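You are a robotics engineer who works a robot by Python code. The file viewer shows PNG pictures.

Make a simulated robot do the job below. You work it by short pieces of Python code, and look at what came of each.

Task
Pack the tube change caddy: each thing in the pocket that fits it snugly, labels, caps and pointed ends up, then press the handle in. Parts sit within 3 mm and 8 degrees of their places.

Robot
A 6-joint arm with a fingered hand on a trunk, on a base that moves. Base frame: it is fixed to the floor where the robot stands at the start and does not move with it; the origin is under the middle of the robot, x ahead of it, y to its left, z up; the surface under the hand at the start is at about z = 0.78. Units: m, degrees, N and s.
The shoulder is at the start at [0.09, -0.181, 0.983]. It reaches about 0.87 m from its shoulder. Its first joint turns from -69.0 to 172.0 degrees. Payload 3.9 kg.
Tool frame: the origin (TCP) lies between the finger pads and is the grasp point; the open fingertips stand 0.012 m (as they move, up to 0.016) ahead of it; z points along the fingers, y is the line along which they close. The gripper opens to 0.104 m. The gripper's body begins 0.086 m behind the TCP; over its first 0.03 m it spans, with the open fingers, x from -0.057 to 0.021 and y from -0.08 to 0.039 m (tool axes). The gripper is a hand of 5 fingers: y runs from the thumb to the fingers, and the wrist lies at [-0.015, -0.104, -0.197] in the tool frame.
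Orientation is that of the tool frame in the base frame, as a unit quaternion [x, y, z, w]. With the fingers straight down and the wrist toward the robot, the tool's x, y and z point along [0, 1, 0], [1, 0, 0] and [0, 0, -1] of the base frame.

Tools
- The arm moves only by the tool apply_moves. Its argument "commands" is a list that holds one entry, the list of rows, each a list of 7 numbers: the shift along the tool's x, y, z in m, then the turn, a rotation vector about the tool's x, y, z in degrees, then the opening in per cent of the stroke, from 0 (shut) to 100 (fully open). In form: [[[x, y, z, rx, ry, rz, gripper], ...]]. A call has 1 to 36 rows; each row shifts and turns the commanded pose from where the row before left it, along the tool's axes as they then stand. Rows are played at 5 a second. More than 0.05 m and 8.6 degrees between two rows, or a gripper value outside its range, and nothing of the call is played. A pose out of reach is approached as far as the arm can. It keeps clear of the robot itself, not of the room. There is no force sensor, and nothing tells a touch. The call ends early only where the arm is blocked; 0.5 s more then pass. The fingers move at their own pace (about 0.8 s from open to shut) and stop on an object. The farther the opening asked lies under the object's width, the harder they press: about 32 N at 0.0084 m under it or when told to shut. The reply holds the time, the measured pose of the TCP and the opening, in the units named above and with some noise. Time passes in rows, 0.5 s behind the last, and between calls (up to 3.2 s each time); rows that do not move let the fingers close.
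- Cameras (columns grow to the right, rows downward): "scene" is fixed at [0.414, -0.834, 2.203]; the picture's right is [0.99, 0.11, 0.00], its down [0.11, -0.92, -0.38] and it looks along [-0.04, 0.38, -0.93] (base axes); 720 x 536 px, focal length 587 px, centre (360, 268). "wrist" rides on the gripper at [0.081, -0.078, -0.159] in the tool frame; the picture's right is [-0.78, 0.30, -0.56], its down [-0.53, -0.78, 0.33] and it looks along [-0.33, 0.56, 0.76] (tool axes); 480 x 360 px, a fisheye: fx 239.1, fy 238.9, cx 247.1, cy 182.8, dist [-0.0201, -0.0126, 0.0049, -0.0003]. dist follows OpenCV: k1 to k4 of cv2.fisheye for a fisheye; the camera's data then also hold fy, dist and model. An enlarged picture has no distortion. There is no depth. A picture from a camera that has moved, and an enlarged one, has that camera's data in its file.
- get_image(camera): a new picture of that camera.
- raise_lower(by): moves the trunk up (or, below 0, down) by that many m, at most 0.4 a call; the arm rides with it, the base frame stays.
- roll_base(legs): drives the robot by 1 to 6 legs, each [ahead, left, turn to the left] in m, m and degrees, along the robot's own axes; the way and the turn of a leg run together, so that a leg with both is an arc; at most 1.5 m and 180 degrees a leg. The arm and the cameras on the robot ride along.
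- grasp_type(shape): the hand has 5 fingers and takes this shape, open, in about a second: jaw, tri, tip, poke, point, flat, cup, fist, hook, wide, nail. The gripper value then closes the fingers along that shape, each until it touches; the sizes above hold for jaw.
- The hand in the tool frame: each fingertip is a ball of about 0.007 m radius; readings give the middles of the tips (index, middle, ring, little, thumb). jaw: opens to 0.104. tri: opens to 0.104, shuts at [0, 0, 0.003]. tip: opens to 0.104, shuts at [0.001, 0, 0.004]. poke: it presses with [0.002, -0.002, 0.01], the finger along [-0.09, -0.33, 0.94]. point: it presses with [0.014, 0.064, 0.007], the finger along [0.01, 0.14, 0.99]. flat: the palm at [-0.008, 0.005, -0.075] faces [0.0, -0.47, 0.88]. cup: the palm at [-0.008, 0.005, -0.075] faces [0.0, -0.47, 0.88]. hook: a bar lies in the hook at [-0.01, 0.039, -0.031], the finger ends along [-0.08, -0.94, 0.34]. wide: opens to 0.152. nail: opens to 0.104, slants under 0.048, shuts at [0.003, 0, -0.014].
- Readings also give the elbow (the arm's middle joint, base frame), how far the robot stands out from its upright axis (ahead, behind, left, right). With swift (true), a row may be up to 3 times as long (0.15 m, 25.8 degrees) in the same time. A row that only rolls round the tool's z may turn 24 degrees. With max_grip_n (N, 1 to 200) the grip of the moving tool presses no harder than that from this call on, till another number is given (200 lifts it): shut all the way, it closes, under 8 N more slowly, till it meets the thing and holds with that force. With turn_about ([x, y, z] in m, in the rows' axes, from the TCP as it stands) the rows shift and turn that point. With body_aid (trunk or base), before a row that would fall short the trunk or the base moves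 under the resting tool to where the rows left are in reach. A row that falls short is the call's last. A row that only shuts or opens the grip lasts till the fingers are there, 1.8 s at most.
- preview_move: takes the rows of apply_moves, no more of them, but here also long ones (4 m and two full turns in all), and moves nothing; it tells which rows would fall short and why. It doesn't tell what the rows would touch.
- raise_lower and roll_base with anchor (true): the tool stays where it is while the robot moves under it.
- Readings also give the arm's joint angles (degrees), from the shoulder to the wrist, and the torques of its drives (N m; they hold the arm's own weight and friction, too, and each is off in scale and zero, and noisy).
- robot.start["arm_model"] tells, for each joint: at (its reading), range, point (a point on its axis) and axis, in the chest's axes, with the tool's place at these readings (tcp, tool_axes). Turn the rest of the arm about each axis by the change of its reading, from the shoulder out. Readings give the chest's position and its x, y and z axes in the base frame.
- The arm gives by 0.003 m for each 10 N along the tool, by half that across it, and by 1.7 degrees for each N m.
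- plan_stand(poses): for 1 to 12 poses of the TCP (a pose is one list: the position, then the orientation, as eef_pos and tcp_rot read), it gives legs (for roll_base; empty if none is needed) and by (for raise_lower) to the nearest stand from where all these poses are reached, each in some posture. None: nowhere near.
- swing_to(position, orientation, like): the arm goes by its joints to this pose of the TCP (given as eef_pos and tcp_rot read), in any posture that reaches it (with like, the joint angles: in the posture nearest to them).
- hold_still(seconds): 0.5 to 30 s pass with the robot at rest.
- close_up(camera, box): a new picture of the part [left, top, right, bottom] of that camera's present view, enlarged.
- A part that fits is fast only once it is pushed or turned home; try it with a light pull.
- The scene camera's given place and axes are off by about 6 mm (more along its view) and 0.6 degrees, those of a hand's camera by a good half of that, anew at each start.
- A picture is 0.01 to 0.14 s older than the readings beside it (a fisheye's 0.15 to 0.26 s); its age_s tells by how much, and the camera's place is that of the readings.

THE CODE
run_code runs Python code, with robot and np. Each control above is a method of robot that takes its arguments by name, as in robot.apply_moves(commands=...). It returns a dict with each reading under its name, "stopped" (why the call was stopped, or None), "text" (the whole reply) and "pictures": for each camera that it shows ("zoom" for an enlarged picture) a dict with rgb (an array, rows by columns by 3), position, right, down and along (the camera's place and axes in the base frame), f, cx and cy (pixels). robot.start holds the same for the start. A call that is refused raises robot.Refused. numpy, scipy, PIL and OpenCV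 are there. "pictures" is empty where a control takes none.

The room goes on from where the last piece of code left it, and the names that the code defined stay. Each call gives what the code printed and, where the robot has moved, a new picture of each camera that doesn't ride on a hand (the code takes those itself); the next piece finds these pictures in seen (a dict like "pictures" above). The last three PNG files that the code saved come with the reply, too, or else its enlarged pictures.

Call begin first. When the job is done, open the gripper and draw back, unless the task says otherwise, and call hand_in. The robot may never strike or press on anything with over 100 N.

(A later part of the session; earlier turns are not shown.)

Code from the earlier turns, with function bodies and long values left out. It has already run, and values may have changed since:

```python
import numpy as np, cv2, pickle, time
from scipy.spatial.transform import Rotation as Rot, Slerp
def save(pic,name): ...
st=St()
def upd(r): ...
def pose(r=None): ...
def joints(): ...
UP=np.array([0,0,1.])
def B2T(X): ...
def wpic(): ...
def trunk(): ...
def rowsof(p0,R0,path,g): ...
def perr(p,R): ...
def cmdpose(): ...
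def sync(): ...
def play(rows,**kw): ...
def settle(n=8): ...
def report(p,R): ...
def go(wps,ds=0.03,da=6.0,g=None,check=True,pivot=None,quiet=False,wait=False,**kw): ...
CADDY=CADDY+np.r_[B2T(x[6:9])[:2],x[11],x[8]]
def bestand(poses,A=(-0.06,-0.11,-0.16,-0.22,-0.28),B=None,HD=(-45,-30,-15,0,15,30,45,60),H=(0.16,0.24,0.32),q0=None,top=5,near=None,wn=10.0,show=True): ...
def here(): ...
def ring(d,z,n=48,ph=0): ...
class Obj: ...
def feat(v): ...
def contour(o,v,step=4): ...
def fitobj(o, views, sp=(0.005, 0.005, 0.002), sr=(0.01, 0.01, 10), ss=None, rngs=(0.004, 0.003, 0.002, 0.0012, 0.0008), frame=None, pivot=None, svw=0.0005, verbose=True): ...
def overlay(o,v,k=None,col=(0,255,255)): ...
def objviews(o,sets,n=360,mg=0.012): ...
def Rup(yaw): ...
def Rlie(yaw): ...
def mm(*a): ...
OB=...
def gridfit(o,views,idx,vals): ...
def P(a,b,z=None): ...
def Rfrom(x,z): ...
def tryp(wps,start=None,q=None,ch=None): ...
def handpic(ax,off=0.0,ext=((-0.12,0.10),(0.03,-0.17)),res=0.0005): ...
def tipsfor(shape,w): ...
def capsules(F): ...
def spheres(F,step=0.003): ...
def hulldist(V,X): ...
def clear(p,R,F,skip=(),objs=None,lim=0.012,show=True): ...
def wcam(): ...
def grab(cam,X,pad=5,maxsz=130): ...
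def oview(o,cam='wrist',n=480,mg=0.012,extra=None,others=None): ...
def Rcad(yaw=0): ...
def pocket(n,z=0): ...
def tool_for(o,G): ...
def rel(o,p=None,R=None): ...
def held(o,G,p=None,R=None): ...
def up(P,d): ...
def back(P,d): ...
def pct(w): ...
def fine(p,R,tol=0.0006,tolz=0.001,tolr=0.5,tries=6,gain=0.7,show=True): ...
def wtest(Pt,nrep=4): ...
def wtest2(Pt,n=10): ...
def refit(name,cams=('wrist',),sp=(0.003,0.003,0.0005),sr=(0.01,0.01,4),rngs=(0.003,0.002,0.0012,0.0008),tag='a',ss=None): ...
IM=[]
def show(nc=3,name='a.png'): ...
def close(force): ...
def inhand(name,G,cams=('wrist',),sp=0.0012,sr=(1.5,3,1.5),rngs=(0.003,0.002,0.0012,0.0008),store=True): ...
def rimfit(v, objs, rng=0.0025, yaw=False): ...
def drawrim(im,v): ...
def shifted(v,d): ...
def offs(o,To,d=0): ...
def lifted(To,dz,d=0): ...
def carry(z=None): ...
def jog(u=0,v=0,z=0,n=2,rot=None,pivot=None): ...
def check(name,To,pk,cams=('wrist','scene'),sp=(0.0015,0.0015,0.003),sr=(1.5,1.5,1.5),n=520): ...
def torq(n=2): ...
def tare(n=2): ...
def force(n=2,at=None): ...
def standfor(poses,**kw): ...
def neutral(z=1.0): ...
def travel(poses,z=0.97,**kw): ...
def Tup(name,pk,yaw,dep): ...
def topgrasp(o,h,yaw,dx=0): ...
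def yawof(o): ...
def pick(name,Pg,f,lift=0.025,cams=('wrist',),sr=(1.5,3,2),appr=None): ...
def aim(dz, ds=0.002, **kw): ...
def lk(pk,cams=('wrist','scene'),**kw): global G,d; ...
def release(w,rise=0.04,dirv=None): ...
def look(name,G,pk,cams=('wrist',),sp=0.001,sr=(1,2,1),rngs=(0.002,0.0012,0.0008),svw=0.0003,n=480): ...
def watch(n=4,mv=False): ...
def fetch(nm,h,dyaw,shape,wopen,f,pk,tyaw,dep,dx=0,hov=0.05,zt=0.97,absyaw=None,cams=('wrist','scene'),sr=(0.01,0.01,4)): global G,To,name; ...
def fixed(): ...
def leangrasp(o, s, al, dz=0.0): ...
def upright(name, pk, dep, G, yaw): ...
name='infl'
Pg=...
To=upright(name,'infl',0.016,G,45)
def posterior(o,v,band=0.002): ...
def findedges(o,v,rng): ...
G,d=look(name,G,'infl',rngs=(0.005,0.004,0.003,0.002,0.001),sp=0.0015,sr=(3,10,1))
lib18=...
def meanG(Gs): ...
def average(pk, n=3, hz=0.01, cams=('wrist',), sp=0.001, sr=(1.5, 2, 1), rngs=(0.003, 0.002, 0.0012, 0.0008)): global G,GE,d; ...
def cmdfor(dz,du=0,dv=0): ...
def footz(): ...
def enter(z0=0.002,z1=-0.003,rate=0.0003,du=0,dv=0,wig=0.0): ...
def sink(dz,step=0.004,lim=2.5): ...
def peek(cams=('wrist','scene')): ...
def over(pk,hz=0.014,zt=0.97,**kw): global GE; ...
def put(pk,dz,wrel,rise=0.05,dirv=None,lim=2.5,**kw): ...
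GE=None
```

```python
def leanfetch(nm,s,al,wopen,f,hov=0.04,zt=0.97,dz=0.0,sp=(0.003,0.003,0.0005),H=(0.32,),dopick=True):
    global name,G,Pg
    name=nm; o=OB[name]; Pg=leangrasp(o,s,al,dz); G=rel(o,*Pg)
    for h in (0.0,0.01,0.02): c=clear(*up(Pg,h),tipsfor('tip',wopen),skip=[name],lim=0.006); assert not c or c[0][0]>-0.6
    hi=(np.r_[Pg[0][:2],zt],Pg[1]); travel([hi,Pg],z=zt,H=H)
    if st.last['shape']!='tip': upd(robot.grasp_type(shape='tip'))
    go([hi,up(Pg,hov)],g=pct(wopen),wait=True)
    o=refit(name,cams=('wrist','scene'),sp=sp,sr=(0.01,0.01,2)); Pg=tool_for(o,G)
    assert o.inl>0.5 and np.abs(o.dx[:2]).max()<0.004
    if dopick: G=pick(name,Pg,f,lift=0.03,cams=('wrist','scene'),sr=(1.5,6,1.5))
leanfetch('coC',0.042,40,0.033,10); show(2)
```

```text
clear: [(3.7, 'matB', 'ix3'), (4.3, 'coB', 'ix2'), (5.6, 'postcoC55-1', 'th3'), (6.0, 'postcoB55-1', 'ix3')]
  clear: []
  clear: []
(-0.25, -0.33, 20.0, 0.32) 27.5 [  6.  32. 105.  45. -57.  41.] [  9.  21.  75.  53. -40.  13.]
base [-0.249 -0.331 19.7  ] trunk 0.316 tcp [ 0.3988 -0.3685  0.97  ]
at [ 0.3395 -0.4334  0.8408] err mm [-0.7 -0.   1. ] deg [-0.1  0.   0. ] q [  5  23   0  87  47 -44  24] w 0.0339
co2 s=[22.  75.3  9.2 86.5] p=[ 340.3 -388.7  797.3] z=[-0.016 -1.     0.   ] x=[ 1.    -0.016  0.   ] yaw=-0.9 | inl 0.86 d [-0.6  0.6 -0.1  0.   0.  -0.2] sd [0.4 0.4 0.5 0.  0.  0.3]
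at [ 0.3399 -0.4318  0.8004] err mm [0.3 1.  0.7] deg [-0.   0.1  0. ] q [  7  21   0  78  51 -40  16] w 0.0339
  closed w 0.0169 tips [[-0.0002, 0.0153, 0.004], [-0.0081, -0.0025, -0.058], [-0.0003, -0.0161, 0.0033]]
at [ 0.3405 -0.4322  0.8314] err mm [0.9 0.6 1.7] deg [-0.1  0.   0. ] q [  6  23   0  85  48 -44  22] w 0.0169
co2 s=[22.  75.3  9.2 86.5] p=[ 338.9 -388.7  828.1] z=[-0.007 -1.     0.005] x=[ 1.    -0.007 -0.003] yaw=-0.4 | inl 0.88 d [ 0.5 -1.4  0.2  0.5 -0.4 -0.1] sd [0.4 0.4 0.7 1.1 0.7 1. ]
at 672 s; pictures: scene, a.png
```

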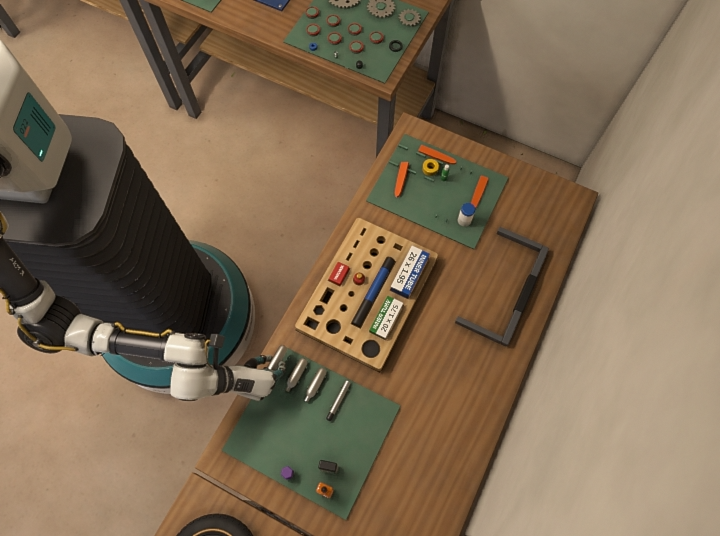

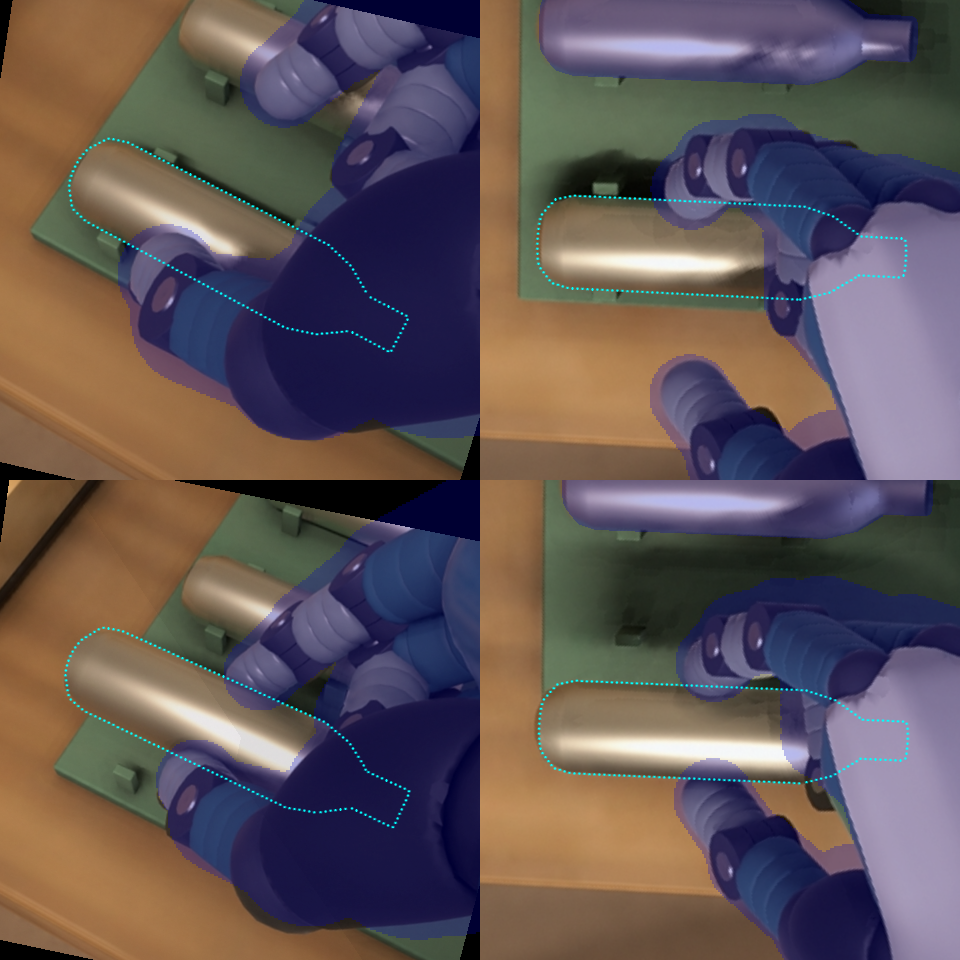

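```python
To=upright(name,'co3',0.028,G,30)
over('co3',A=(-0.15,-0.2,-0.25,-0.28)); average('co3',3,cams=('wrist','scene'),sr=(1.5,3,1.5)); show(2)
```

```text
(-0.28, -0.03, 50.0, 0.32) 27.7 [  2.  35.  93. -21. -73.  12.] [  5.  25.  65. -38. -52.  26.]
base [-0.281 -0.036 50.   ] trunk 0.316 tcp [0.2782 0.1752 0.9702]
at [ 0.427  -0.1025  0.8747] err mm [ 4.1  0.1 -2.8] deg [0.1 0.2 0.2] q [  3  28   0  78 -31 -60  19] w 0.0168
  rim wrist [-0.6  0.2] 212
  rim scene [-0.3  0. ] 80
co2 s=[22.  75.3  9.2 86.5] p=[ 425.2 -105.   822.6] z=[0.006 0.005 1.   ] x=[ 0.872  0.489 -0.008] yaw=29.3 | inl 0.79 d [ 1.5  0.1 -0.   0.2 -0.2 -0.3] sd [0.4 0.3 0.3 1.1 0.3 1. ]
  off u,v,z: foot [2.9 0.9 7.7] head [3.5 1.3 7.7] turn [-0.3  0.4  0.4]
  rim wrist [-1.3  0.5] 198
  rim scene [0.3 0.1] 82
co2 s=[22.  75.3  9.2 86.5] p=[ 420.6 -105.8  826.4] z=[-0.004 -0.001  1.   ] x=[0.877 0.481 0.003] yaw=28.8 | inl 0.77 d [ 0.2 -0.1 -0.1 -0.1 -0.1  0. ] sd [0.5 0.3 0.3 1.1 0.3 1. ]
  off u,v,z: foot [-0.9 -0.2 11.5] head [-1.3 -0.3 11.5] turn [ 0.  -0.2 -0.2]
  rim wrist [-1.  2.] 187
  rim scene [-0.2  0.1] 83
co2 s=[22.  75.3  9.2 86.5] p=[ 421.8 -104.1  825.7] z=[-0.003  0.001  1.   ] x=[0.875 0.484 0.002] yaw=28.9 | inl 0.74 d [ 0.6  1.3 -0.6 -0.2 -0.   0. ] sd [0.8 0.3 0.4 1.1 0.3 1. ]
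  off u,v,z: foot [-0.1 -0.  10.8] head [-0.4  0.  10.8] turn [-0.  -0.2  0. ]
  spread mm [0.3 0.4 0.2] G [ 1.2  1.6 44.8] GE [-1.   3.4 45.7]
at 690 s; pictures: scene, a.png
```

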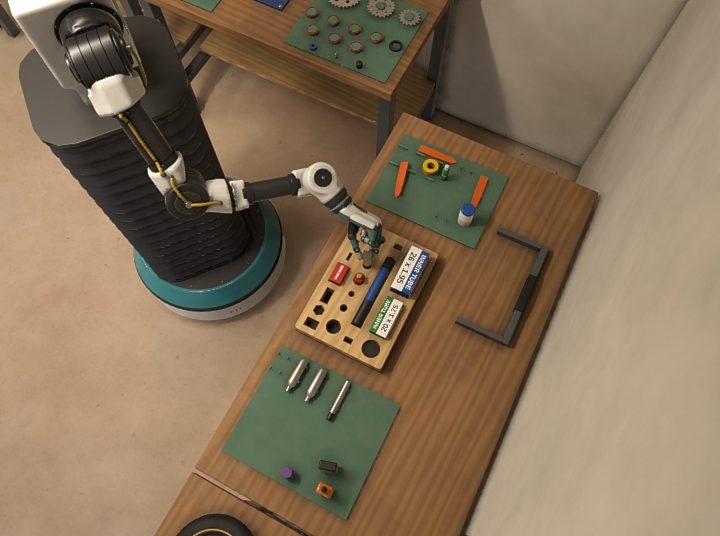

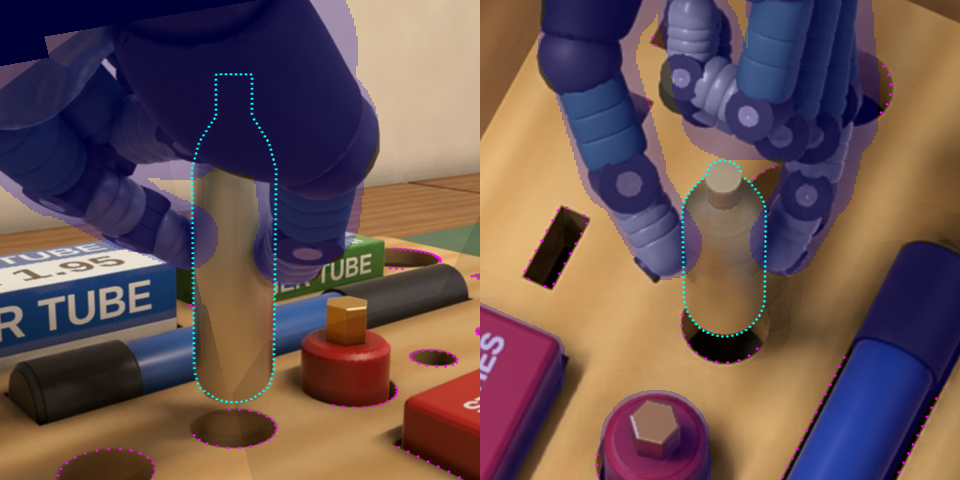

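```python
put('co3',-0.0255,0.033,rise=0.06,dirv=-st.cmd[1][:,2],rate=0.0006,z1=-0.005); show(3)
```

```text
entered to -5.0 (measured -5.2) F [0.2 0.1 0. ]
   foot -9.0 (measured -9.8) F [0.6 0.  0. ]
   foot -13.0 (measured -13.4) F [ 0.7 -0.2 -0.1]
   foot -17.0 (measured -16.1) F [ 0.9 -0.1 -0.1]
   foot -21.0 (measured -21.4) F [ 0.8 -0.1  0. ]
   foot -25.0 (measured -24.9) F [ 1.2 -0.4 -0. ]
   foot -25.5 (measured -25.6) F [ 1.2 -0.5  0.2]
at [ 0.3984 -0.0634  0.8739] err mm [ 0.6  0.4 -0.1] deg [ 0.  -0.1  0.1] q [  4  22   0  79 -37 -63  18] w 0.0351
  rim wrist [1.6 0.3] 56
  rim scene [-0.3 -0.2] 48
co2 s=[22.  75.3  9.2 86.5] p=[ 423.3 -106.3  789. ] z=[-0.004  0.015  1.   ] x=[ 0.875  0.484 -0.004] yaw=28.9 | inl 0.80 d [ 0.3  0.4  2.  -0.9 -0.2  0. ] sd [0.4 0.4 0.4 0.6 0.5 1.5]
  off u,v,z: foot [ 0.5 -0.2  2.1] head [0.1 1.2 2. ] turn [-0.9 -0.3  0. ]
at 713 s; pictures: scene, a.png
```

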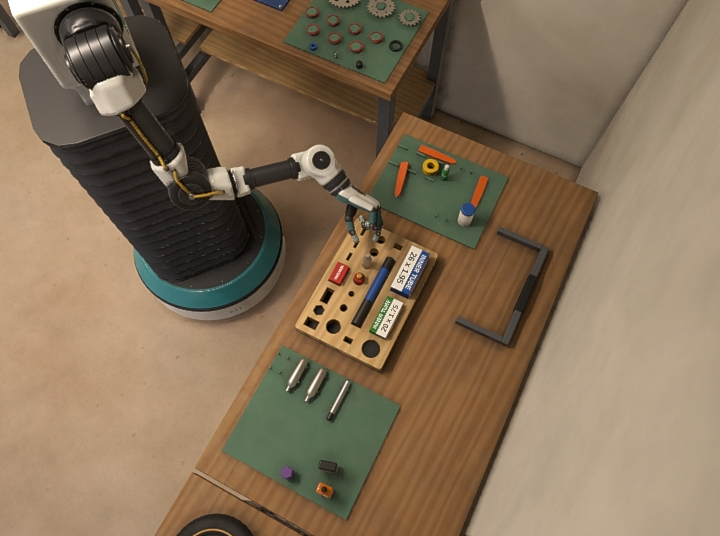

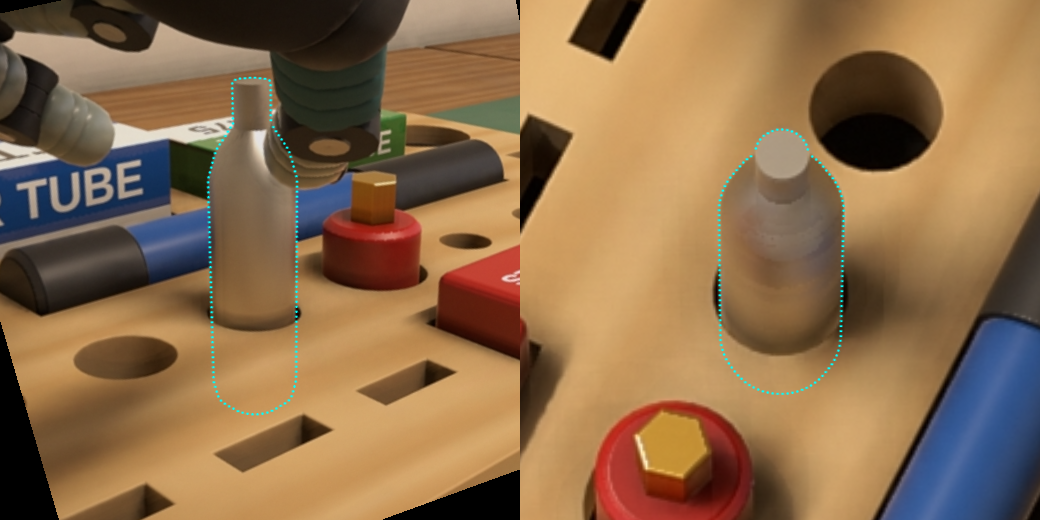

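```python
leanfetch('coB',0.042,40,0.033,10); IM.clear()
To=upright(name,'co2',0.026,G,30); clear(*tool_for(To,G),tipsfor('tip',0.033),skip=[name])
over('co2',A=(-0.15,-0.2,-0.25,-0.28)); average('co2',3,cams=('wrist','scene'),sr=(1.5,3,1.5))
put('co2',-0.025,0.033,rise=0.06,dirv=-st.cmd[1][:,2],rate=0.0006,z1=-0.005); show(2)
```

```text
clear: [(3.5, 'matB', 'ix3'), (4.1, 'coA', 'ix2'), (5.5, 'postcoA55-1', 'ix3'), (5.6, 'postcoB55-1', 'th3'), (5.6, 'postcoC551', 'th3')]
  clear: []
  clear: []
(-0.15, -0.21, 10.0, 0.32) 30.9 [  4.  41. 103.  63. -55.  29.] [  9.  27.  72.  69. -46.  -3.]
base [-0.151 -0.204  8.9  ] trunk 0.316 tcp [ 0.3404 -0.675   0.9717]
at [ 0.3926 -0.432   0.8396] err mm [0.5 2.4 0.1] deg [ 0.1 -0.   0.2] q [  7  29   0  83  65 -50   6] w 0.0351
co2 s=[22.  75.3  9.2 86.5] p=[ 392.5 -389.   797.2] z=[-0.011 -1.     0.   ] x=[ 1.    -0.011  0.   ] yaw=-0.6 | inl 0.82 d [-0.2  1.4  0.1  0.   0.   0.1] sd [0.4 0.4 0.5 0.  0.  0.3]
at [ 0.3926 -0.4331  0.8014] err mm [ 0.6 -0.1  1.7] deg [ 0.2 -0.1  0.2] q [  9  27   0  74  68 -48  -2] w 0.0351
  closed w 0.0176 tips [[0.0003, 0.0143, 0.0036], [-0.0083, -0.0031, -0.0579], [-0.0001, -0.0173, 0.0037]]
at [ 0.3904 -0.4329  0.8305] err mm [-1.6  0.2  0.8] deg [-0.  -0.   0.2] q [  7  29   0  82  66 -49   5] w 0.0173
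co2 s=[22.  75.3  9.2 86.5] p=[ 390.  -389.8  827.3] z=[-0.01  -1.     0.005] x=[ 1.    -0.01   0.001] yaw=-0.5 | inl 0.85 d [-0.  -0.1 -1.6  0.1 -0.1 -0.1] sd [0.5 0.4 0.7 1.1 0.8 1. ]
  clear: [(7.5, 'caddy', 'ix3')]
(-0.28, -0.09, 60.0, 0.32) 27.8 [  4.  34.  90. -23. -80.  16.] [  7.  25.  63. -38. -60.  30.]
base [-0.279 -0.087 59.5  ] trunk 0.316 tcp [0.2419 0.184  0.9711]
at [ 0.4205 -0.0657  0.8749] err mm [-2.2 -2.5 -2.1] deg [ 0.1  0.2 -0.2] q [  4  28   0  77 -32 -69  23] w 0.0172
  rim wrist [-1.4  2.1] 131
  rim scene [-0.3 -0.2] 60
co2 s=[22.  75.3  9.2 86.5] p=[420.8 -66.6 825.8] z=[0.002 0.004 1.   ] x=[ 0.875  0.484 -0.004] yaw=28.9 | inl 0.70 d [ 0.  -0.5 -0.4  0.1 -0.3  0. ] sd [0.8 0.3 0.4 1.1 0.3 1. ]
  off u,v,z: foot [-1.2 -2.6 10.9] head [-1.  -2.3 10.9] turn [-0.2  0.1 -0.2]
  rim wrist [-1.5  0.2] 144
  rim scene [-0.3 -0.2] 67
co2 s=[22.  75.3  9.2 86.5] p=[422.7 -65.  826.4] z=[-0.003 -0.002  1.   ] x=[0.872 0.49  0.003] yaw=29.4 | inl 0.75 d [ 0.1 -1.  -0.1  0.1  0.   0.1] sd [0.9 0.3 0.4 1.1 0.3 1. ]
  off u,v,z: foot [ 0.7  0.9 11.5] head [ 0.4  0.7 11.5] turn [ 0.1 -0.2  0.2]
  rim wrist [-1.1  0.6] 152
  rim scene [-0.3 -0.2] 59
co2 s=[22.  75.3  9.2 86.5] p=[422.1 -64.1 822.9] z=[-0.001 -0.001  1.   ] x=[0.871 0.492 0.002] yaw=29.5 | inl 0.74 d [ 0.8  1.4 -0.6  0.1  0.1 -0.1] sd [0.4 0.3 0.3 1.1 0.4 1. ]
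  off u,v,z: foot [-0.3  1.4  7.9] head [-0.4  1.3  7.9] turn [ 0.1 -0.1  0.3]
  spread mm [1.2 0.5 0.2] G [ 1.3  2.3 42.9] GE [ 2.4  3.9 42.9]
   entered to -5.0 (measured -5.2) F [ 1.2 -0.4 -0.4]
   foot -9.0 (measured -8.0) F [ 0.6 -0.1 -0.1]
   foot -13.0 (measured -12.2) F [ 0.6 -0.1 -0.1]
   foot -17.0 (measured -17.5) F [0.5 0.1 0. ]
   foot -21.0 (measured -21.4) F [ 0.8 -0.1 -0.1]
   foot -25.0 (measured -24.4) F [ 2.1 -0.9  1.8]
at [ 0.4008 -0.0215  0.8715] err mm [-0.5  0.3 -0.2] deg [ 0.2 -0.1 -0.3] q [  8  21   0  74 -38 -69  23] w 0.0343
  rim wrist [-1.7  0. ] 85
  rim scene [ 0.2 -0.2] 32
co2 s=[22.  75.3  9.2 86.5] p=[423.9 -66.2 788.4] z=[-0.001  0.006  1.   ] x=[ 0.873  0.487 -0.002] yaw=29.1 | inl 0.79 d [ 0.3  0.2 -0.6 -0.4 -0.1 -0. ] sd [0.4 0.5 0.6 0.7 0.5 1.5]
  off u,v,z: foot [ 0.4 -0.1 -0.6] head [ 0.3  0.5 -0.6] turn [-0.4 -0.1 -0. ]
at 769 s; pictures: scene, a.png
```

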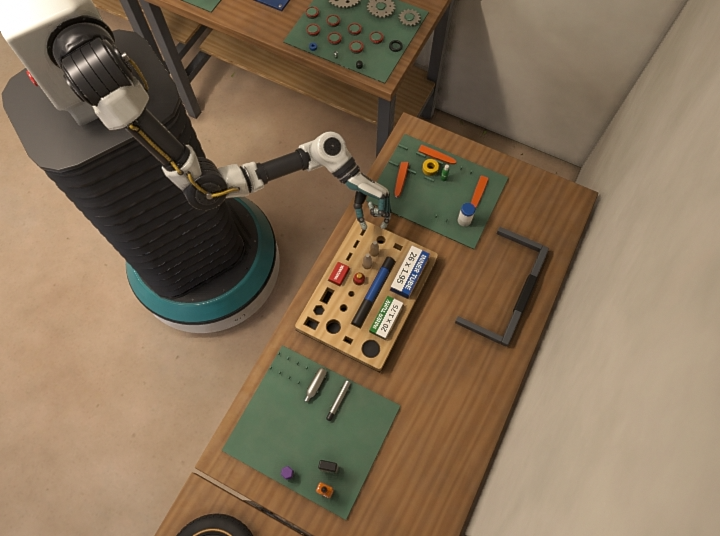

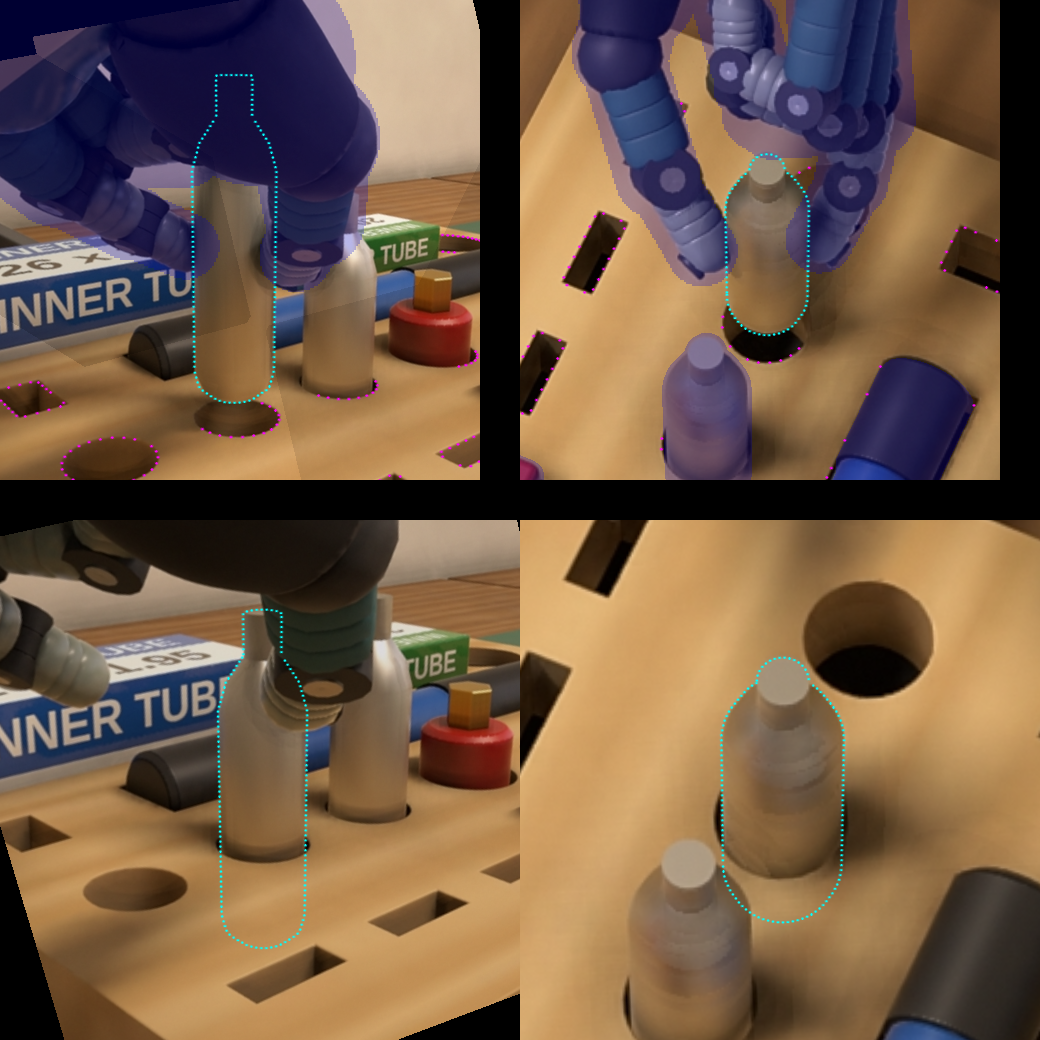

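```python
def pick(name,Pg,f,lift=0.025,cams=('wrist',),sr=(1.5,3,2),tol=0.0012,tolz=0.001):
    go([up(Pg,0.012)],ds=0.015,quiet=True); go(Pg,ds=0.003,wait=True,quiet=True); es=[]
    for k in range(7):
        e,w=perr(*Pg); es.append(st.cmd[0]-pose()[0])
        if np.linalg.norm(e[:2])<tol and abs(e[2])<tolz: break
        go((Pg[0]+np.mean(es,0)*len(es)/(len(es)+2)+UP*0.0002*(-1)**k,Pg[1]),check=False,wait=True,quiet=True)
    report(*Pg); G=rel(OB[name]); close(f)
    go(up(st.cmd,lift),ds=0.005,wait=True,quiet=True)
    return inhand(name,G,cams=cams,sr=sr,rngs=(0.004,0.003,0.002,0.0012,0.0008))
leanfetch('coA',0.042,40,0.033,10); IM.clear()
To=upright(name,'co1',0.026,G,30); clear(*tool_for(To,G),tipsfor('tip',0.033),skip=[name])
over('co1',A=(-0.15,-0.2,-0.25,-0.28)); average('co1',3,cams=('wrist','scene'),sr=(1.5,3,1.5))
put('co1',-0.0245,0.033,rise=0.06,dirv=-st.cmd[1][:,2],rate=0.0006,z1=-0.005); show(2)
```

```text
clear: [(3.3, 'matB', 'ix3'), (5.6, 'postcoA55-1', 'th3'), (5.6, 'postcoB551', 'th3')]
  clear: []
  clear: []
(-0.15, -0.27, 20.0, 0.32) 27.7 [  1.  44. 102.  57. -48.  39.] [  8.  29.  71.  66. -39.   5.]
base [-0.15  -0.275 21.   ] trunk 0.316 tcp [ 0.4247 -0.638   0.9711]
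at [ 0.4436 -0.4353  0.8395] err mm [-0.3 -0.3  0.1] deg [0.  0.1 0. ] q [  2  34   0  84  60 -40  20] w 0.0343
co2 s=[22.  75.3  9.2 86.5] p=[ 444.1 -390.   796.8] z=[-0.012 -1.     0.   ] x=[ 1.    -0.012  0.   ] yaw=-0.7 | inl 0.86 d [-0.4  0.9 -0.1  0.   0.   0.1] sd [0.4 0.4 0.5 0.  0.  0.3]
at [ 0.4428 -0.434   0.7991] err mm [-0.8  0.  -0.2] deg [-0.   0.2  0. ] q [  5  30   0  75  64 -38  10] w 0.0343
  closed w 0.0183 tips [[0.0, 0.016, 0.0046], [-0.0075, -0.0018, -0.0585], [0.0001, -0.0159, 0.0032]]
co2 s=[22.  75.3  9.2 86.5] p=[ 445.6 -389.9  827.8] z=[-0.015 -1.    -0.01 ] x=[ 1.    -0.015  0.002] yaw=-0.9 | inl 0.79 d [ 0.3  0.5 -1.9 -0.2  0.6  0. ] sd [0.5 0.4 0.8 1.2 1.3 1. ]
  clear: [(7.6, 'caddy', 'ix3')]
(-0.28, -0.03, 60.0, 0.32) 28.2 [ -1.  38.  92. -20. -80.  19.] [  4.  27.  65. -37. -60.  31.]
base [-0.281 -0.024 60.8  ] trunk 0.316 tcp [0.2814 0.2296 0.969 ]
at [ 0.4252 -0.0271  0.8772] err mm [ 2.6 -0.7  0.2] deg [ 0.   0.1 -0. ] q [ -2  32   0  79 -28 -69  27] w 0.0194
  rim wrist [ 0.1 -0.4] 87
  rim scene [-0.3 -0.1] 57
co2 s=[22.  75.3  9.2 86.5] p=[424.  -28.2 822.8] z=[0.005 0.029 1.   ] x=[ 0.872  0.488 -0.019] yaw=29.2 | inl 0.82 d [ 0.  -0.8  2.7  0.7 -1.4 -0.6] sd [0.4 0.2 0.3 1.1 0.4 1. ]
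  off u,v,z: foot [-0.2 -1.5  7.8] head [0.3 1.2 7.8] turn [-1.7  0.3 -0.1]
  rim wrist [ 1.1 -0.7] 66
  rim scene [-0.2 -0.2] 50
co2 s=[22.  75.3  9.2 86.5] p=[424.5 -27.  826.6] z=[ 0.003 -0.005  1.   ] x=[ 0.87   0.492 -0.   ] yaw=29.5 | inl 0.83 d [ 0.5  1.4 -0.2 -0.1  0.2 -0. ] sd [0.5 0.3 0.3 1.1 0.3 1. ]
  off u,v,z: foot [-0.7  0.  11.7] head [-0.3 -0.5 11.7] turn [0.3 0.2 0.1]
  rim wrist [0.6 0.5] 74
  rim scene [-0.2 -0.2] 55
co2 s=[22.  75.3  9.2 86.5] p=[424.5 -26.4 824.8] z=[0.002 0.004 1.   ] x=[ 0.87   0.493 -0.004] yaw=29.5 | inl 0.71 d [ 0.1  0.9 -0.2 -0.   0.1 -0.1] sd [0.7 0.3 0.4 1.1 0.3 1. ]
  off u,v,z: foot [-0.2 -0.6  9.9] head [-0.  -0.3  9.9] turn [-0.2  0.1  0.1]
  spread mm [0.1 0.3 0.2] G [-1.6  2.3 45. ] GE [-0.9  0.9 45.2]
   entered to -5.0 (measured -5.2) F [ 0.5 -0.1 -0.1]
   foot -9.0 (measured -8.3) F [ 1.8  0.1 -0.2]
   foot -13.0 (measured -13.6) F [ 1.   0.  -0.2]
   foot -17.0 (measured -17.4) F [0.5 0.2 0. ]
   foot -21.0 (measured -21.6) F [ 1.1 -0.1 -0.2]
   foot -24.5 (measured -25.1) F [ 1.  -0.1 -0.1]
at [0.398  0.0144 0.8765] err mm [-2.   0.8  1.9] deg [-0.2  0.2 -0. ] q [  2  26   0  80 -34 -71  25] w 0.0332
  rim wrist [ 1.9 -0.7] 28
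  rim scene [-0.1 -0.5] 18
co2 s=[22.  75.3  9.2 86.5] p=[424.2 -27.  789.6] z=[-0.005  0.008  1.   ] x=[0.871 0.491 0.   ] yaw=29.4 | inl 0.75 d [-0.  -0.4  0.7 -0.4 -0.3  0. ] sd [0.4 0.4 0.4 0.7 0.5 1.5]
  off u,v,z: foot [ 0.2 -0.7  0.7] head [-0.3 -0.   0.7] turn [-0.4 -0.3  0. ]
at 827 s; pictures: scene, a.png
```

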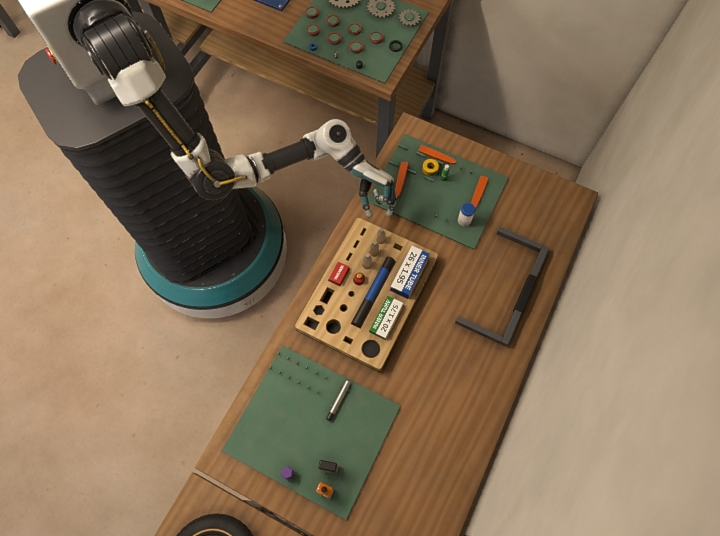

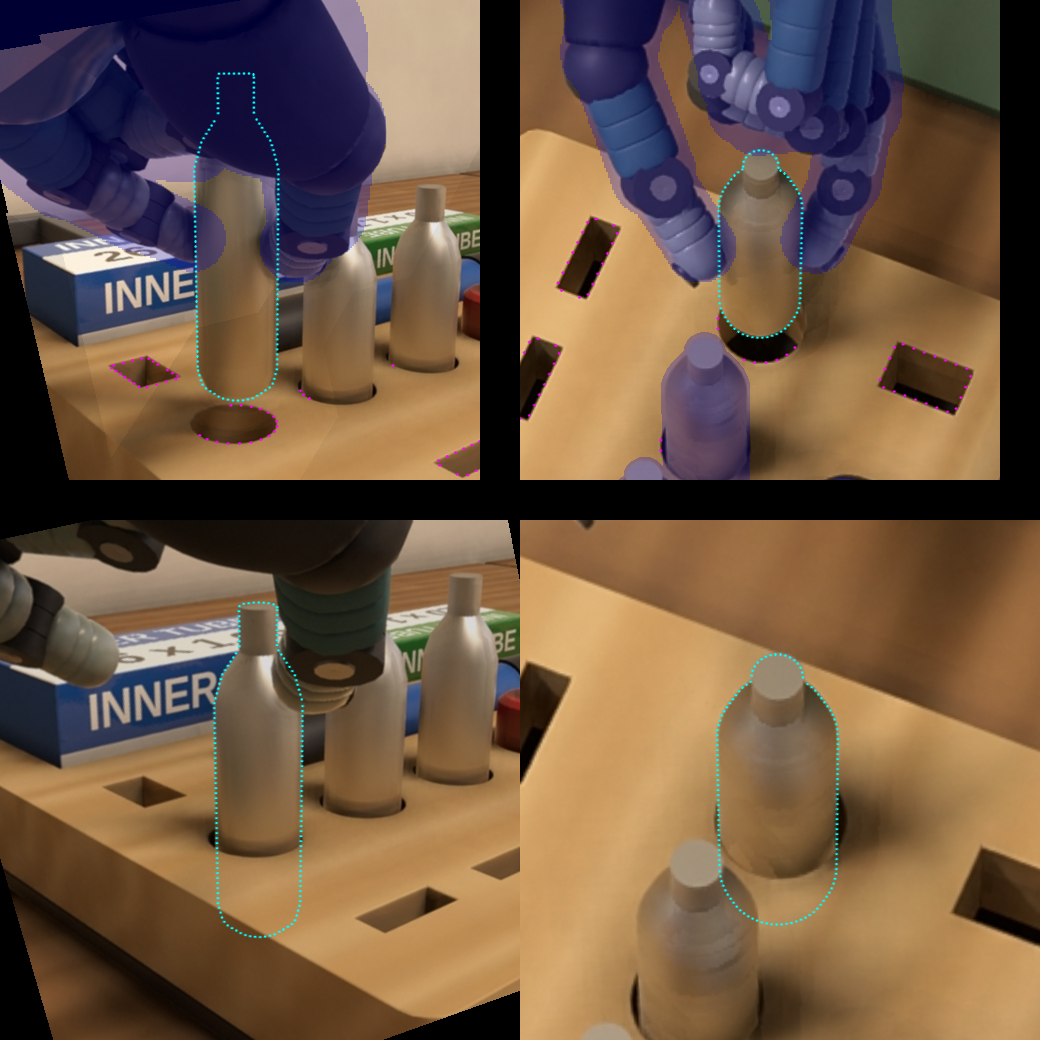

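```python
name='gauge'; o=OB[name]; o.s[:]=mm(14,102.4); o.p[2]=0.7932
for s,al in [(0.054,35),(0.056,33)]:
    Pg=leangrasp(o,s,al,0.0006); G=rel(o,*Pg); print(s,al)
    clear(*Pg,tipsfor('tip',0.025),skip=[name]); clear(*Pg,tipsfor('tip',0.016),lim=0.006)
    for yaw in (15,30,45,60,75,90):
        To=upright(name,'gauge',0.026,G,yaw); Pp=tool_for(To,G); print(yaw,end=''); clear(*Pp,tipsfor('tip',0.024),skip=[name],lim=0.02)
```

```text
0.054 35
  clear: [(0.2, 'matB', 'ix3'), (3.9, 'table', 'ix3'), (6.4, 'postgauge68-1', 'th3'), (7.0, 'postgauge681', 'ix3')]
  clear: [(0.2, 'matB', 'ix3'), (0.5, 'gauge', 'th3'), (3.9, 'table', 'ix3'), (4.0, 'postgauge68-1', 'th3'), (4.9, 'postgauge681', 'ix3')]
15  clear: [(-3.4, 'coC', 'palm'), (14.9, 'infl', 'ix2'), (16.0, 'patch', 'th3')]
30  clear: [(2.0, 'coC', 'ix1'), (6.9, 'infl', 'ix2'), (17.3, 'patch', 'th2')]
45  clear: [(1.9, 'infl', 'ix2'), (16.0, 'coC', 'ix1')]
60  clear: [(0.1, 'infl', 'ix2')]
75  clear: [(1.6, 'infl', 'ix2')]
90  clear: [(7.3, 'infl', 'ix2')]
0.056 33
  clear: [(0.1, 'matB', 'ix3'), (3.8, 'table', 'ix3'), (4.8, 'postgauge68-1', 'th3'), (5.4, 'postgauge681', 'ix3')]
  clear: [(0.1, 'matB', 'ix3'), (0.5, 'gauge', 'th3'), (2.5, 'postgauge68-1', 'th3'), (3.1, 'postgauge681', 'ix3'), (3.8, 'table', 'ix3')]
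15  clear: [(-4.3, 'coC', 'palm'), (15.3, 'infl', 'ix2'), (17.4, 'patch', 'th3')]
30  clear: [(1.5, 'coC', 'ix1'), (7.6, 'infl', 'ix2'), (18.6, 'patch', 'th2')]
45  clear: [(3.0, 'infl', 'ix2'), (15.8, 'coC', 'ix1')]
60  clear: [(1.3, 'infl', 'ix2')]
75  clear: [(2.6, 'infl', 'ix2')]
90  clear: [(7.9, 'infl', 'ix3')]
at 827 s; pictures: none, as the robot has not moved
```

```python
Pg=leangrasp(o,0.054,35,0.0008); G=rel(o,*Pg); To=upright(name,'gauge',0.026,G,90); Pp=tool_for(To,G)
r=bestand([(np.r_[Pp[0][:2],0.99],Pp[1]),Pp],near=here(),H=(0.24,0.32),A=(-0.2,-0.25,-0.3,-0.35),HD=range(-60,91,10)); assert r[0][1]>12
leanfetch('gauge',0.054,35,0.025,8,dz=0.0008); show(2)
```

```text
(-0.3, -0.03, 20.0, 0.24) 34.3 [ 24.  38.  96.  59. -57. -86.] [  21.   30.   78.   64.  -45. -108.]
(-0.25, -0.03, 20.0, 0.32) 29.7 [ 10.  36.  98.  58. -47. -89.] [  12.   27.   74.   71.  -38. -119.]
(-0.35, -0.09, 30.0, 0.24) 29.1 [ 23.  43.  91.  56. -51. -80.] [  21.   34.   73.   63.  -39. -102.]
(-0.3, -0.09, 20.0, 0.24) 34.9 [ 28.  27.  96.  47. -62. -85.] [  23.   21.   80.   53.  -46. -103.]
(-0.3, -0.03, 10.0, 0.24) 32.1 [ 37.  19.  86.  50. -67. -97.] [  33.   16.   68.   58.  -52. -117.]
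  clear: [(0.4, 'matB', 'ix3'), (4.1, 'table', 'ix3')]
  clear: []
  clear: []
(-0.11, -0.27, 20.0, 0.32) 29.1 [  8.  41.  96.  53. -55.  35.] [ 14.  27.  64.  60. -41.   4.]
base [-0.102 -0.272 20.5  ] trunk 0.316 tcp [ 0.4377 -0.6861  0.9685]
at [ 0.5122 -0.4465  0.8383] err mm [ 1.  -0.   1.7] deg [0.1 0.1 0.1] q [  9  31   0  79  54 -45  18] w 0.0245
gauge s=[ 14.  102.4] p=[ 511.2 -390.2  793.2] z=[-0.014 -1.     0.   ] x=[ 1.    -0.014  0.   ] yaw=-0.8 | inl 0.79 d [-0.8  0.5 -0.   0.   0.   0.1] sd [0.4 0.4 0.5 0.  0.  0.2]
at [ 0.5114 -0.4459  0.7987] err mm [1.  0.1 2.1] deg [-0.  -0.1 -0. ] q [ 12  28   0  70  57 -41   9] w 0.0285
  closed w 0.0053 tips [[0.0008, 0.01, 0.0042], [-0.0089, -0.0032, -0.0589], [0.0022, -0.0125, 0.004]]
gauge s=[ 14.  102.4] p=[ 506.5 -390.4  817.1] z=[ 0.027 -1.     0.003] x=[ 1.     0.027 -0.007] yaw=1.6 | inl 0.93 d [ 0.5 -0.2  1.4  1.3 -0.1 -1.8] sd [0.5 0.4 0.8 1.2 0.6 0.9]
at 863 s; pictures: scene, a.png
```

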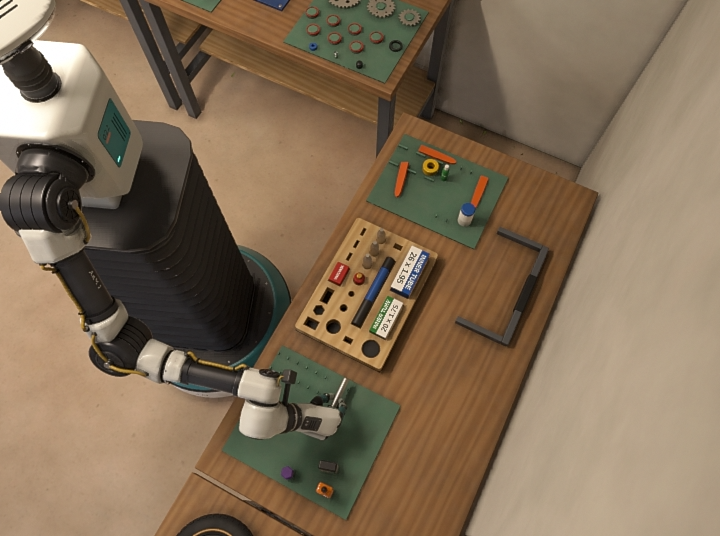

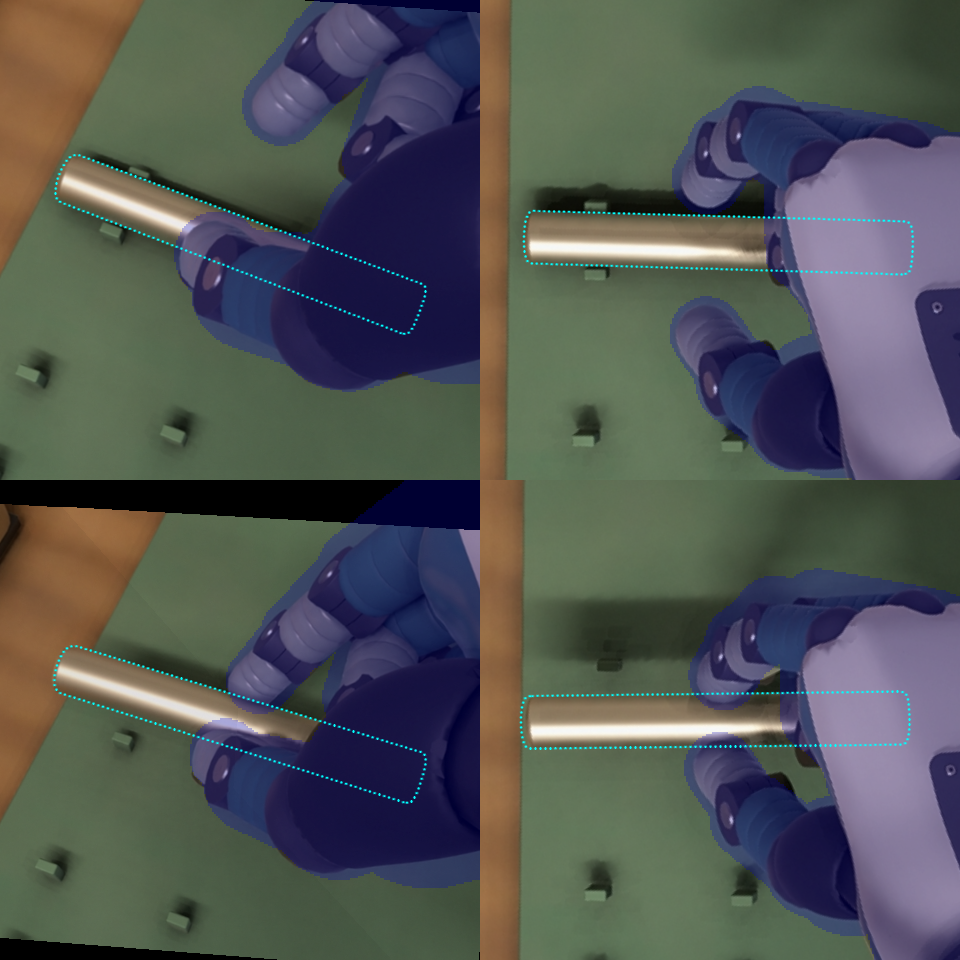

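```python
def tipoff(G):
    F=np.array(st.last['fingertips']); m=(F[0]+F[4])/2; return (G[0]+G[1]@m)*1000
print(tipoff(G))
for i in range(3):
    go([up(st.cmd,0.01),st.cmd],ds=0.005,quiet=True,check=False); upd(robot.hold_still(seconds=2)); G=inhand(name,G,cams=('wrist','scene'),sr=(1.5,3,1.5)); print(tipoff(G),st.last['gripper_width'])
IM[:]=IM[-2:]; show(2)
```

```text
[ 0.1195  3.9908 53.2881]
gauge s=[ 14.  102.4] p=[ 507.3 -389.2  816.8] z=[ 0.029 -1.     0.002] x=[ 1.     0.029 -0.007] yaw=1.6 | inl 0.93 d [-1.1  0.1 -0.1  0.2 -0.1 -0.2] sd [0.5 0.4 0.8 1.2 0.6 0.9]
[ 0.1012  4.534  52.3432] 0.0053
gauge s=[ 14.  102.4] p=[ 507.4 -390.5  816.4] z=[ 0.029 -1.     0.001] x=[ 1.     0.029 -0.005] yaw=1.7 | inl 0.89 d [ 0.5  0.4  0.9 -0.1  0.2  0.1] sd [0.5 0.4 0.8 1.2 0.6 0.9]
[-0.3419  4.9305 53.2539] 0.0053
gauge s=[ 14.  102.4] p=[ 506.  -389.8  816.4] z=[ 0.03  -1.     0.002] x=[ 1.     0.03  -0.008] yaw=1.7 | inl 0.92 d [-1.3 -0.8 -1.   0.3 -0.2  0. ] sd [0.5 0.4 0.8 1.2 0.6 0.9]
[ 0.5732  4.8473 51.6278] 0.0053
at 874 s; pictures: scene, a.png
```

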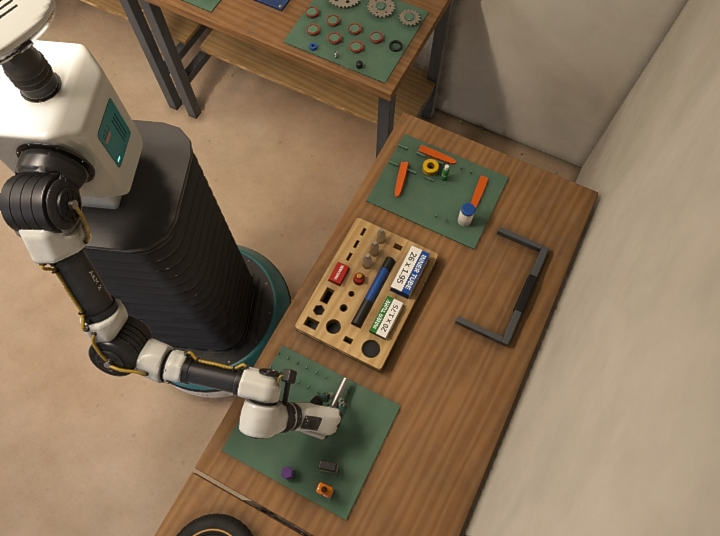

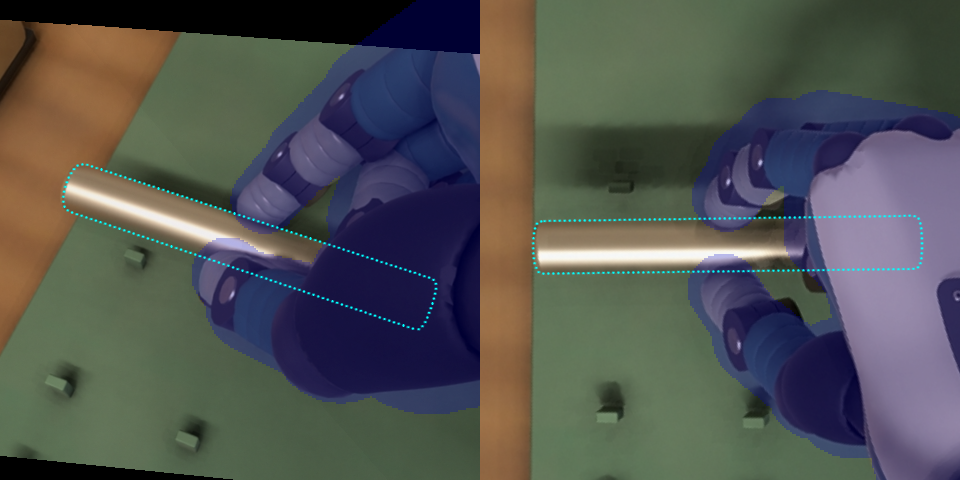

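```python
To=upright(name,'gauge',0.026,G,90); clear(*tool_for(To,G),tipsfor('tip',0.024),skip=[name])
over('gauge',zt=0.98,A=(-0.2,-0.25,-0.3)); print(st.last['gripper_width']); average('gauge',4,cams=('wrist','scene'),sr=(1.5,3,1.5)); show(2)
```

```text
clear: [(8.1, 'infl', 'ix3')]
(-0.25, -0.09, 20.0, 0.32) 29.0 [ 12.  25.  99.  49. -49. -89.] [  13.   19.   76.   62.  -37. -115.]
base [-0.255 -0.089 20.5  ] trunk 0.316 tcp [ 0.3613 -0.2545  0.9809]
at [ 0.4146 -0.1919  0.8895] err mm [0.4 0.3 0.3] deg [ 0.3 -0.1 -0.1] q [  11   23    0   86   56  -40 -102] w 0.0039
0.0039
  rim wrist [0.1 0.2] 133
  rim scene [ 0.2 -0.2] 130
gauge s=[ 14.  102.4] p=[ 421.  -193.7  825.1] z=[-0.042 -0.005  0.999] x=[0.028 1.    0.006] yaw=88.4 | inl 0.15 d [ 0.5 -0.8 -0.7  0.3 -2.4  0.1] sd [0.8 0.4 0.6 1.3 0.7 1. ]
  off u,v,z: foot [-0.6 -0.1 10.1] head [-5.1 -0.6 10. ] turn [ 0.3 -2.4 -0.4]
  rim wrist [-2.1 -0.9] 135
  rim scene [ 0.2 -0. ] 135
gauge s=[ 14.  102.4] p=[ 416.2 -191.3  826. ] z=[ 0.088 -0.038  0.995] x=[0.018 0.999 0.037] yaw=89.0 | inl 0.65 d [ 0.1 -0.2  0.1 -1.4  4.9  2.1] sd [0.8 0.4 0.6 1.2 0.6 0.9]
  off u,v,z: foot [-3.2  3.4 11.1] head [ 6.2 -0.6 10.6] turn [2.1 5.1 0.3]
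  rim wrist [1.9 0.2] 100
  rim scene [ 0.3 -0.1] 151
gauge s=[ 14.  102.4] p=[ 422.  -191.8  825. ] z=[ 0.009 -0.033  0.999] x=[0.012 0.999 0.032] yaw=89.3 | inl 0.68 d [ 0.6  1.6  0.1 -1.5  0.5  1.4] sd [0.7 0.3 0.6 1.2 0.5 0.9]
  off u,v,z: foot [-1.4  1.9 10. ] head [-0.3 -1.5 10. ] turn [1.9 0.6 0.5]
  rim wrist [-0.4  0.1] 154
  rim scene [ 0.3 -0.1] 156
gauge s=[ 14.  102.4] p=[ 421.4 -192.9  826.8] z=[ 0.006 -0.029  1.   ] x=[0.023 0.999 0.029] yaw=88.7 | inl 0.85 d [ 0.6  0.8  0.  -1.   0.3  1.1] sd [0.6 0.3 0.4 1.2 0.4 0.9]
  off u,v,z: foot [ 0.2  0.9 11.8] head [ 0.9 -2.1 11.8] turn [ 1.6  0.4 -0.1]
  spread mm [0.9 1.5 0.9] G [ 1.7  6.3 55.6] GE [ 1.4  5.  55.2]
at 892 s; pictures: scene, a.png
```

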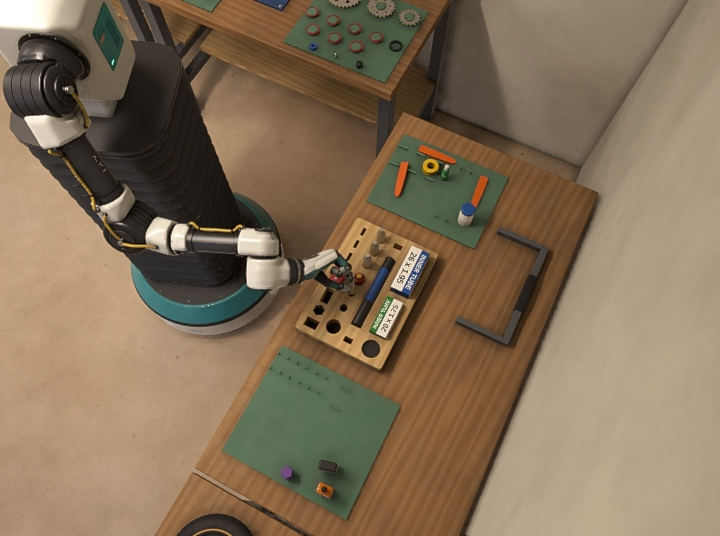

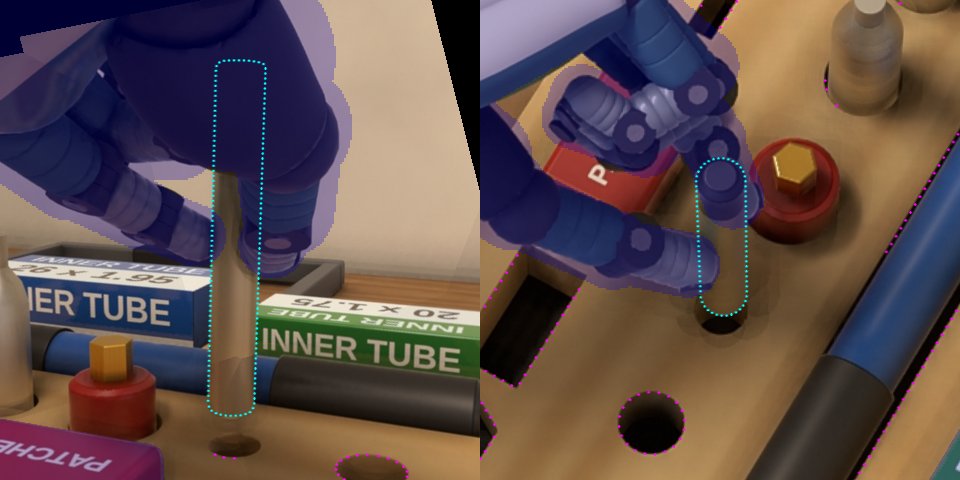

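```python
G=rel(OB[name]); GE=rel(lifted(OB[name],0,-d),*st.cmd)
average('gauge',3,cams=('wrist','scene'),sr=(1.5,2,1.5)); print(st.last['gripper_width'])
F=enter(z1=-0.003); peek(); show(2)
```

```text
rim wrist [ 0.1 -1.8] 145
  rim scene [ 0.3 -0.1] 154
gauge s=[ 14.  102.4] p=[ 421.5 -196.1  823.7] z=[-0.001  0.004  1.   ] x=[ 0.026  1.    -0.004] yaw=88.5 | inl 0.74 d [ 0.3 -1.3 -0.   0.1  0.   0.4] sd [0.5 0.3 0.4 1.2 0.4 0.9]
  off u,v,z: foot [-0.1 -0.5  8.7] head [-0.3 -0.1  8.7] turn [-0.2 -0.1 -0.2]
  rim wrist [0.7 0.1] 145
  rim scene [ 0.2 -0.2] 125
gauge s=[ 14.  102.4] p=[ 421.9 -193.8  827.5] z=[-0.001  0.003  1.   ] x=[ 0.015  1.    -0.003] yaw=89.2 | inl 0.72 d [ 0.1  0.6  1.  -0.2 -0.2 -0.1] sd [0.5 0.3 0.4 1.2 0.4 0.9]
  off u,v,z: foot [-0.3 -0.1 12.5] head [-0.5  0.3 12.5] turn [-0.2 -0.1  0.4]
  rim wrist [ 1.1 -0.3] 146
  rim scene [ 0.2 -0.2] 128
gauge s=[ 14.  102.4] p=[ 422.3 -193.   824.9] z=[-0.002 -0.005  1.   ] x=[0.016 1.    0.005] yaw=89.1 | inl 0.81 d [-0.4  0.5  0.8 -0.3  0.1  0.1] sd [0.7 0.3 0.5 1.2 0.4 0.9]
  off u,v,z: foot [-0.3  1.1 10. ] head [-0.6  0.6 10. ] turn [ 0.3 -0.1  0.3]
  spread mm [0.3 0.5 0.4] G [ 1.9  6.6 56.6] GE [ 1.8  5.  55.7]
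0.0042
   entered to -3.0 (measured -1.8) F [-0.5 -0.5  0.3]
at 904 s; pictures: scene, a.png
```

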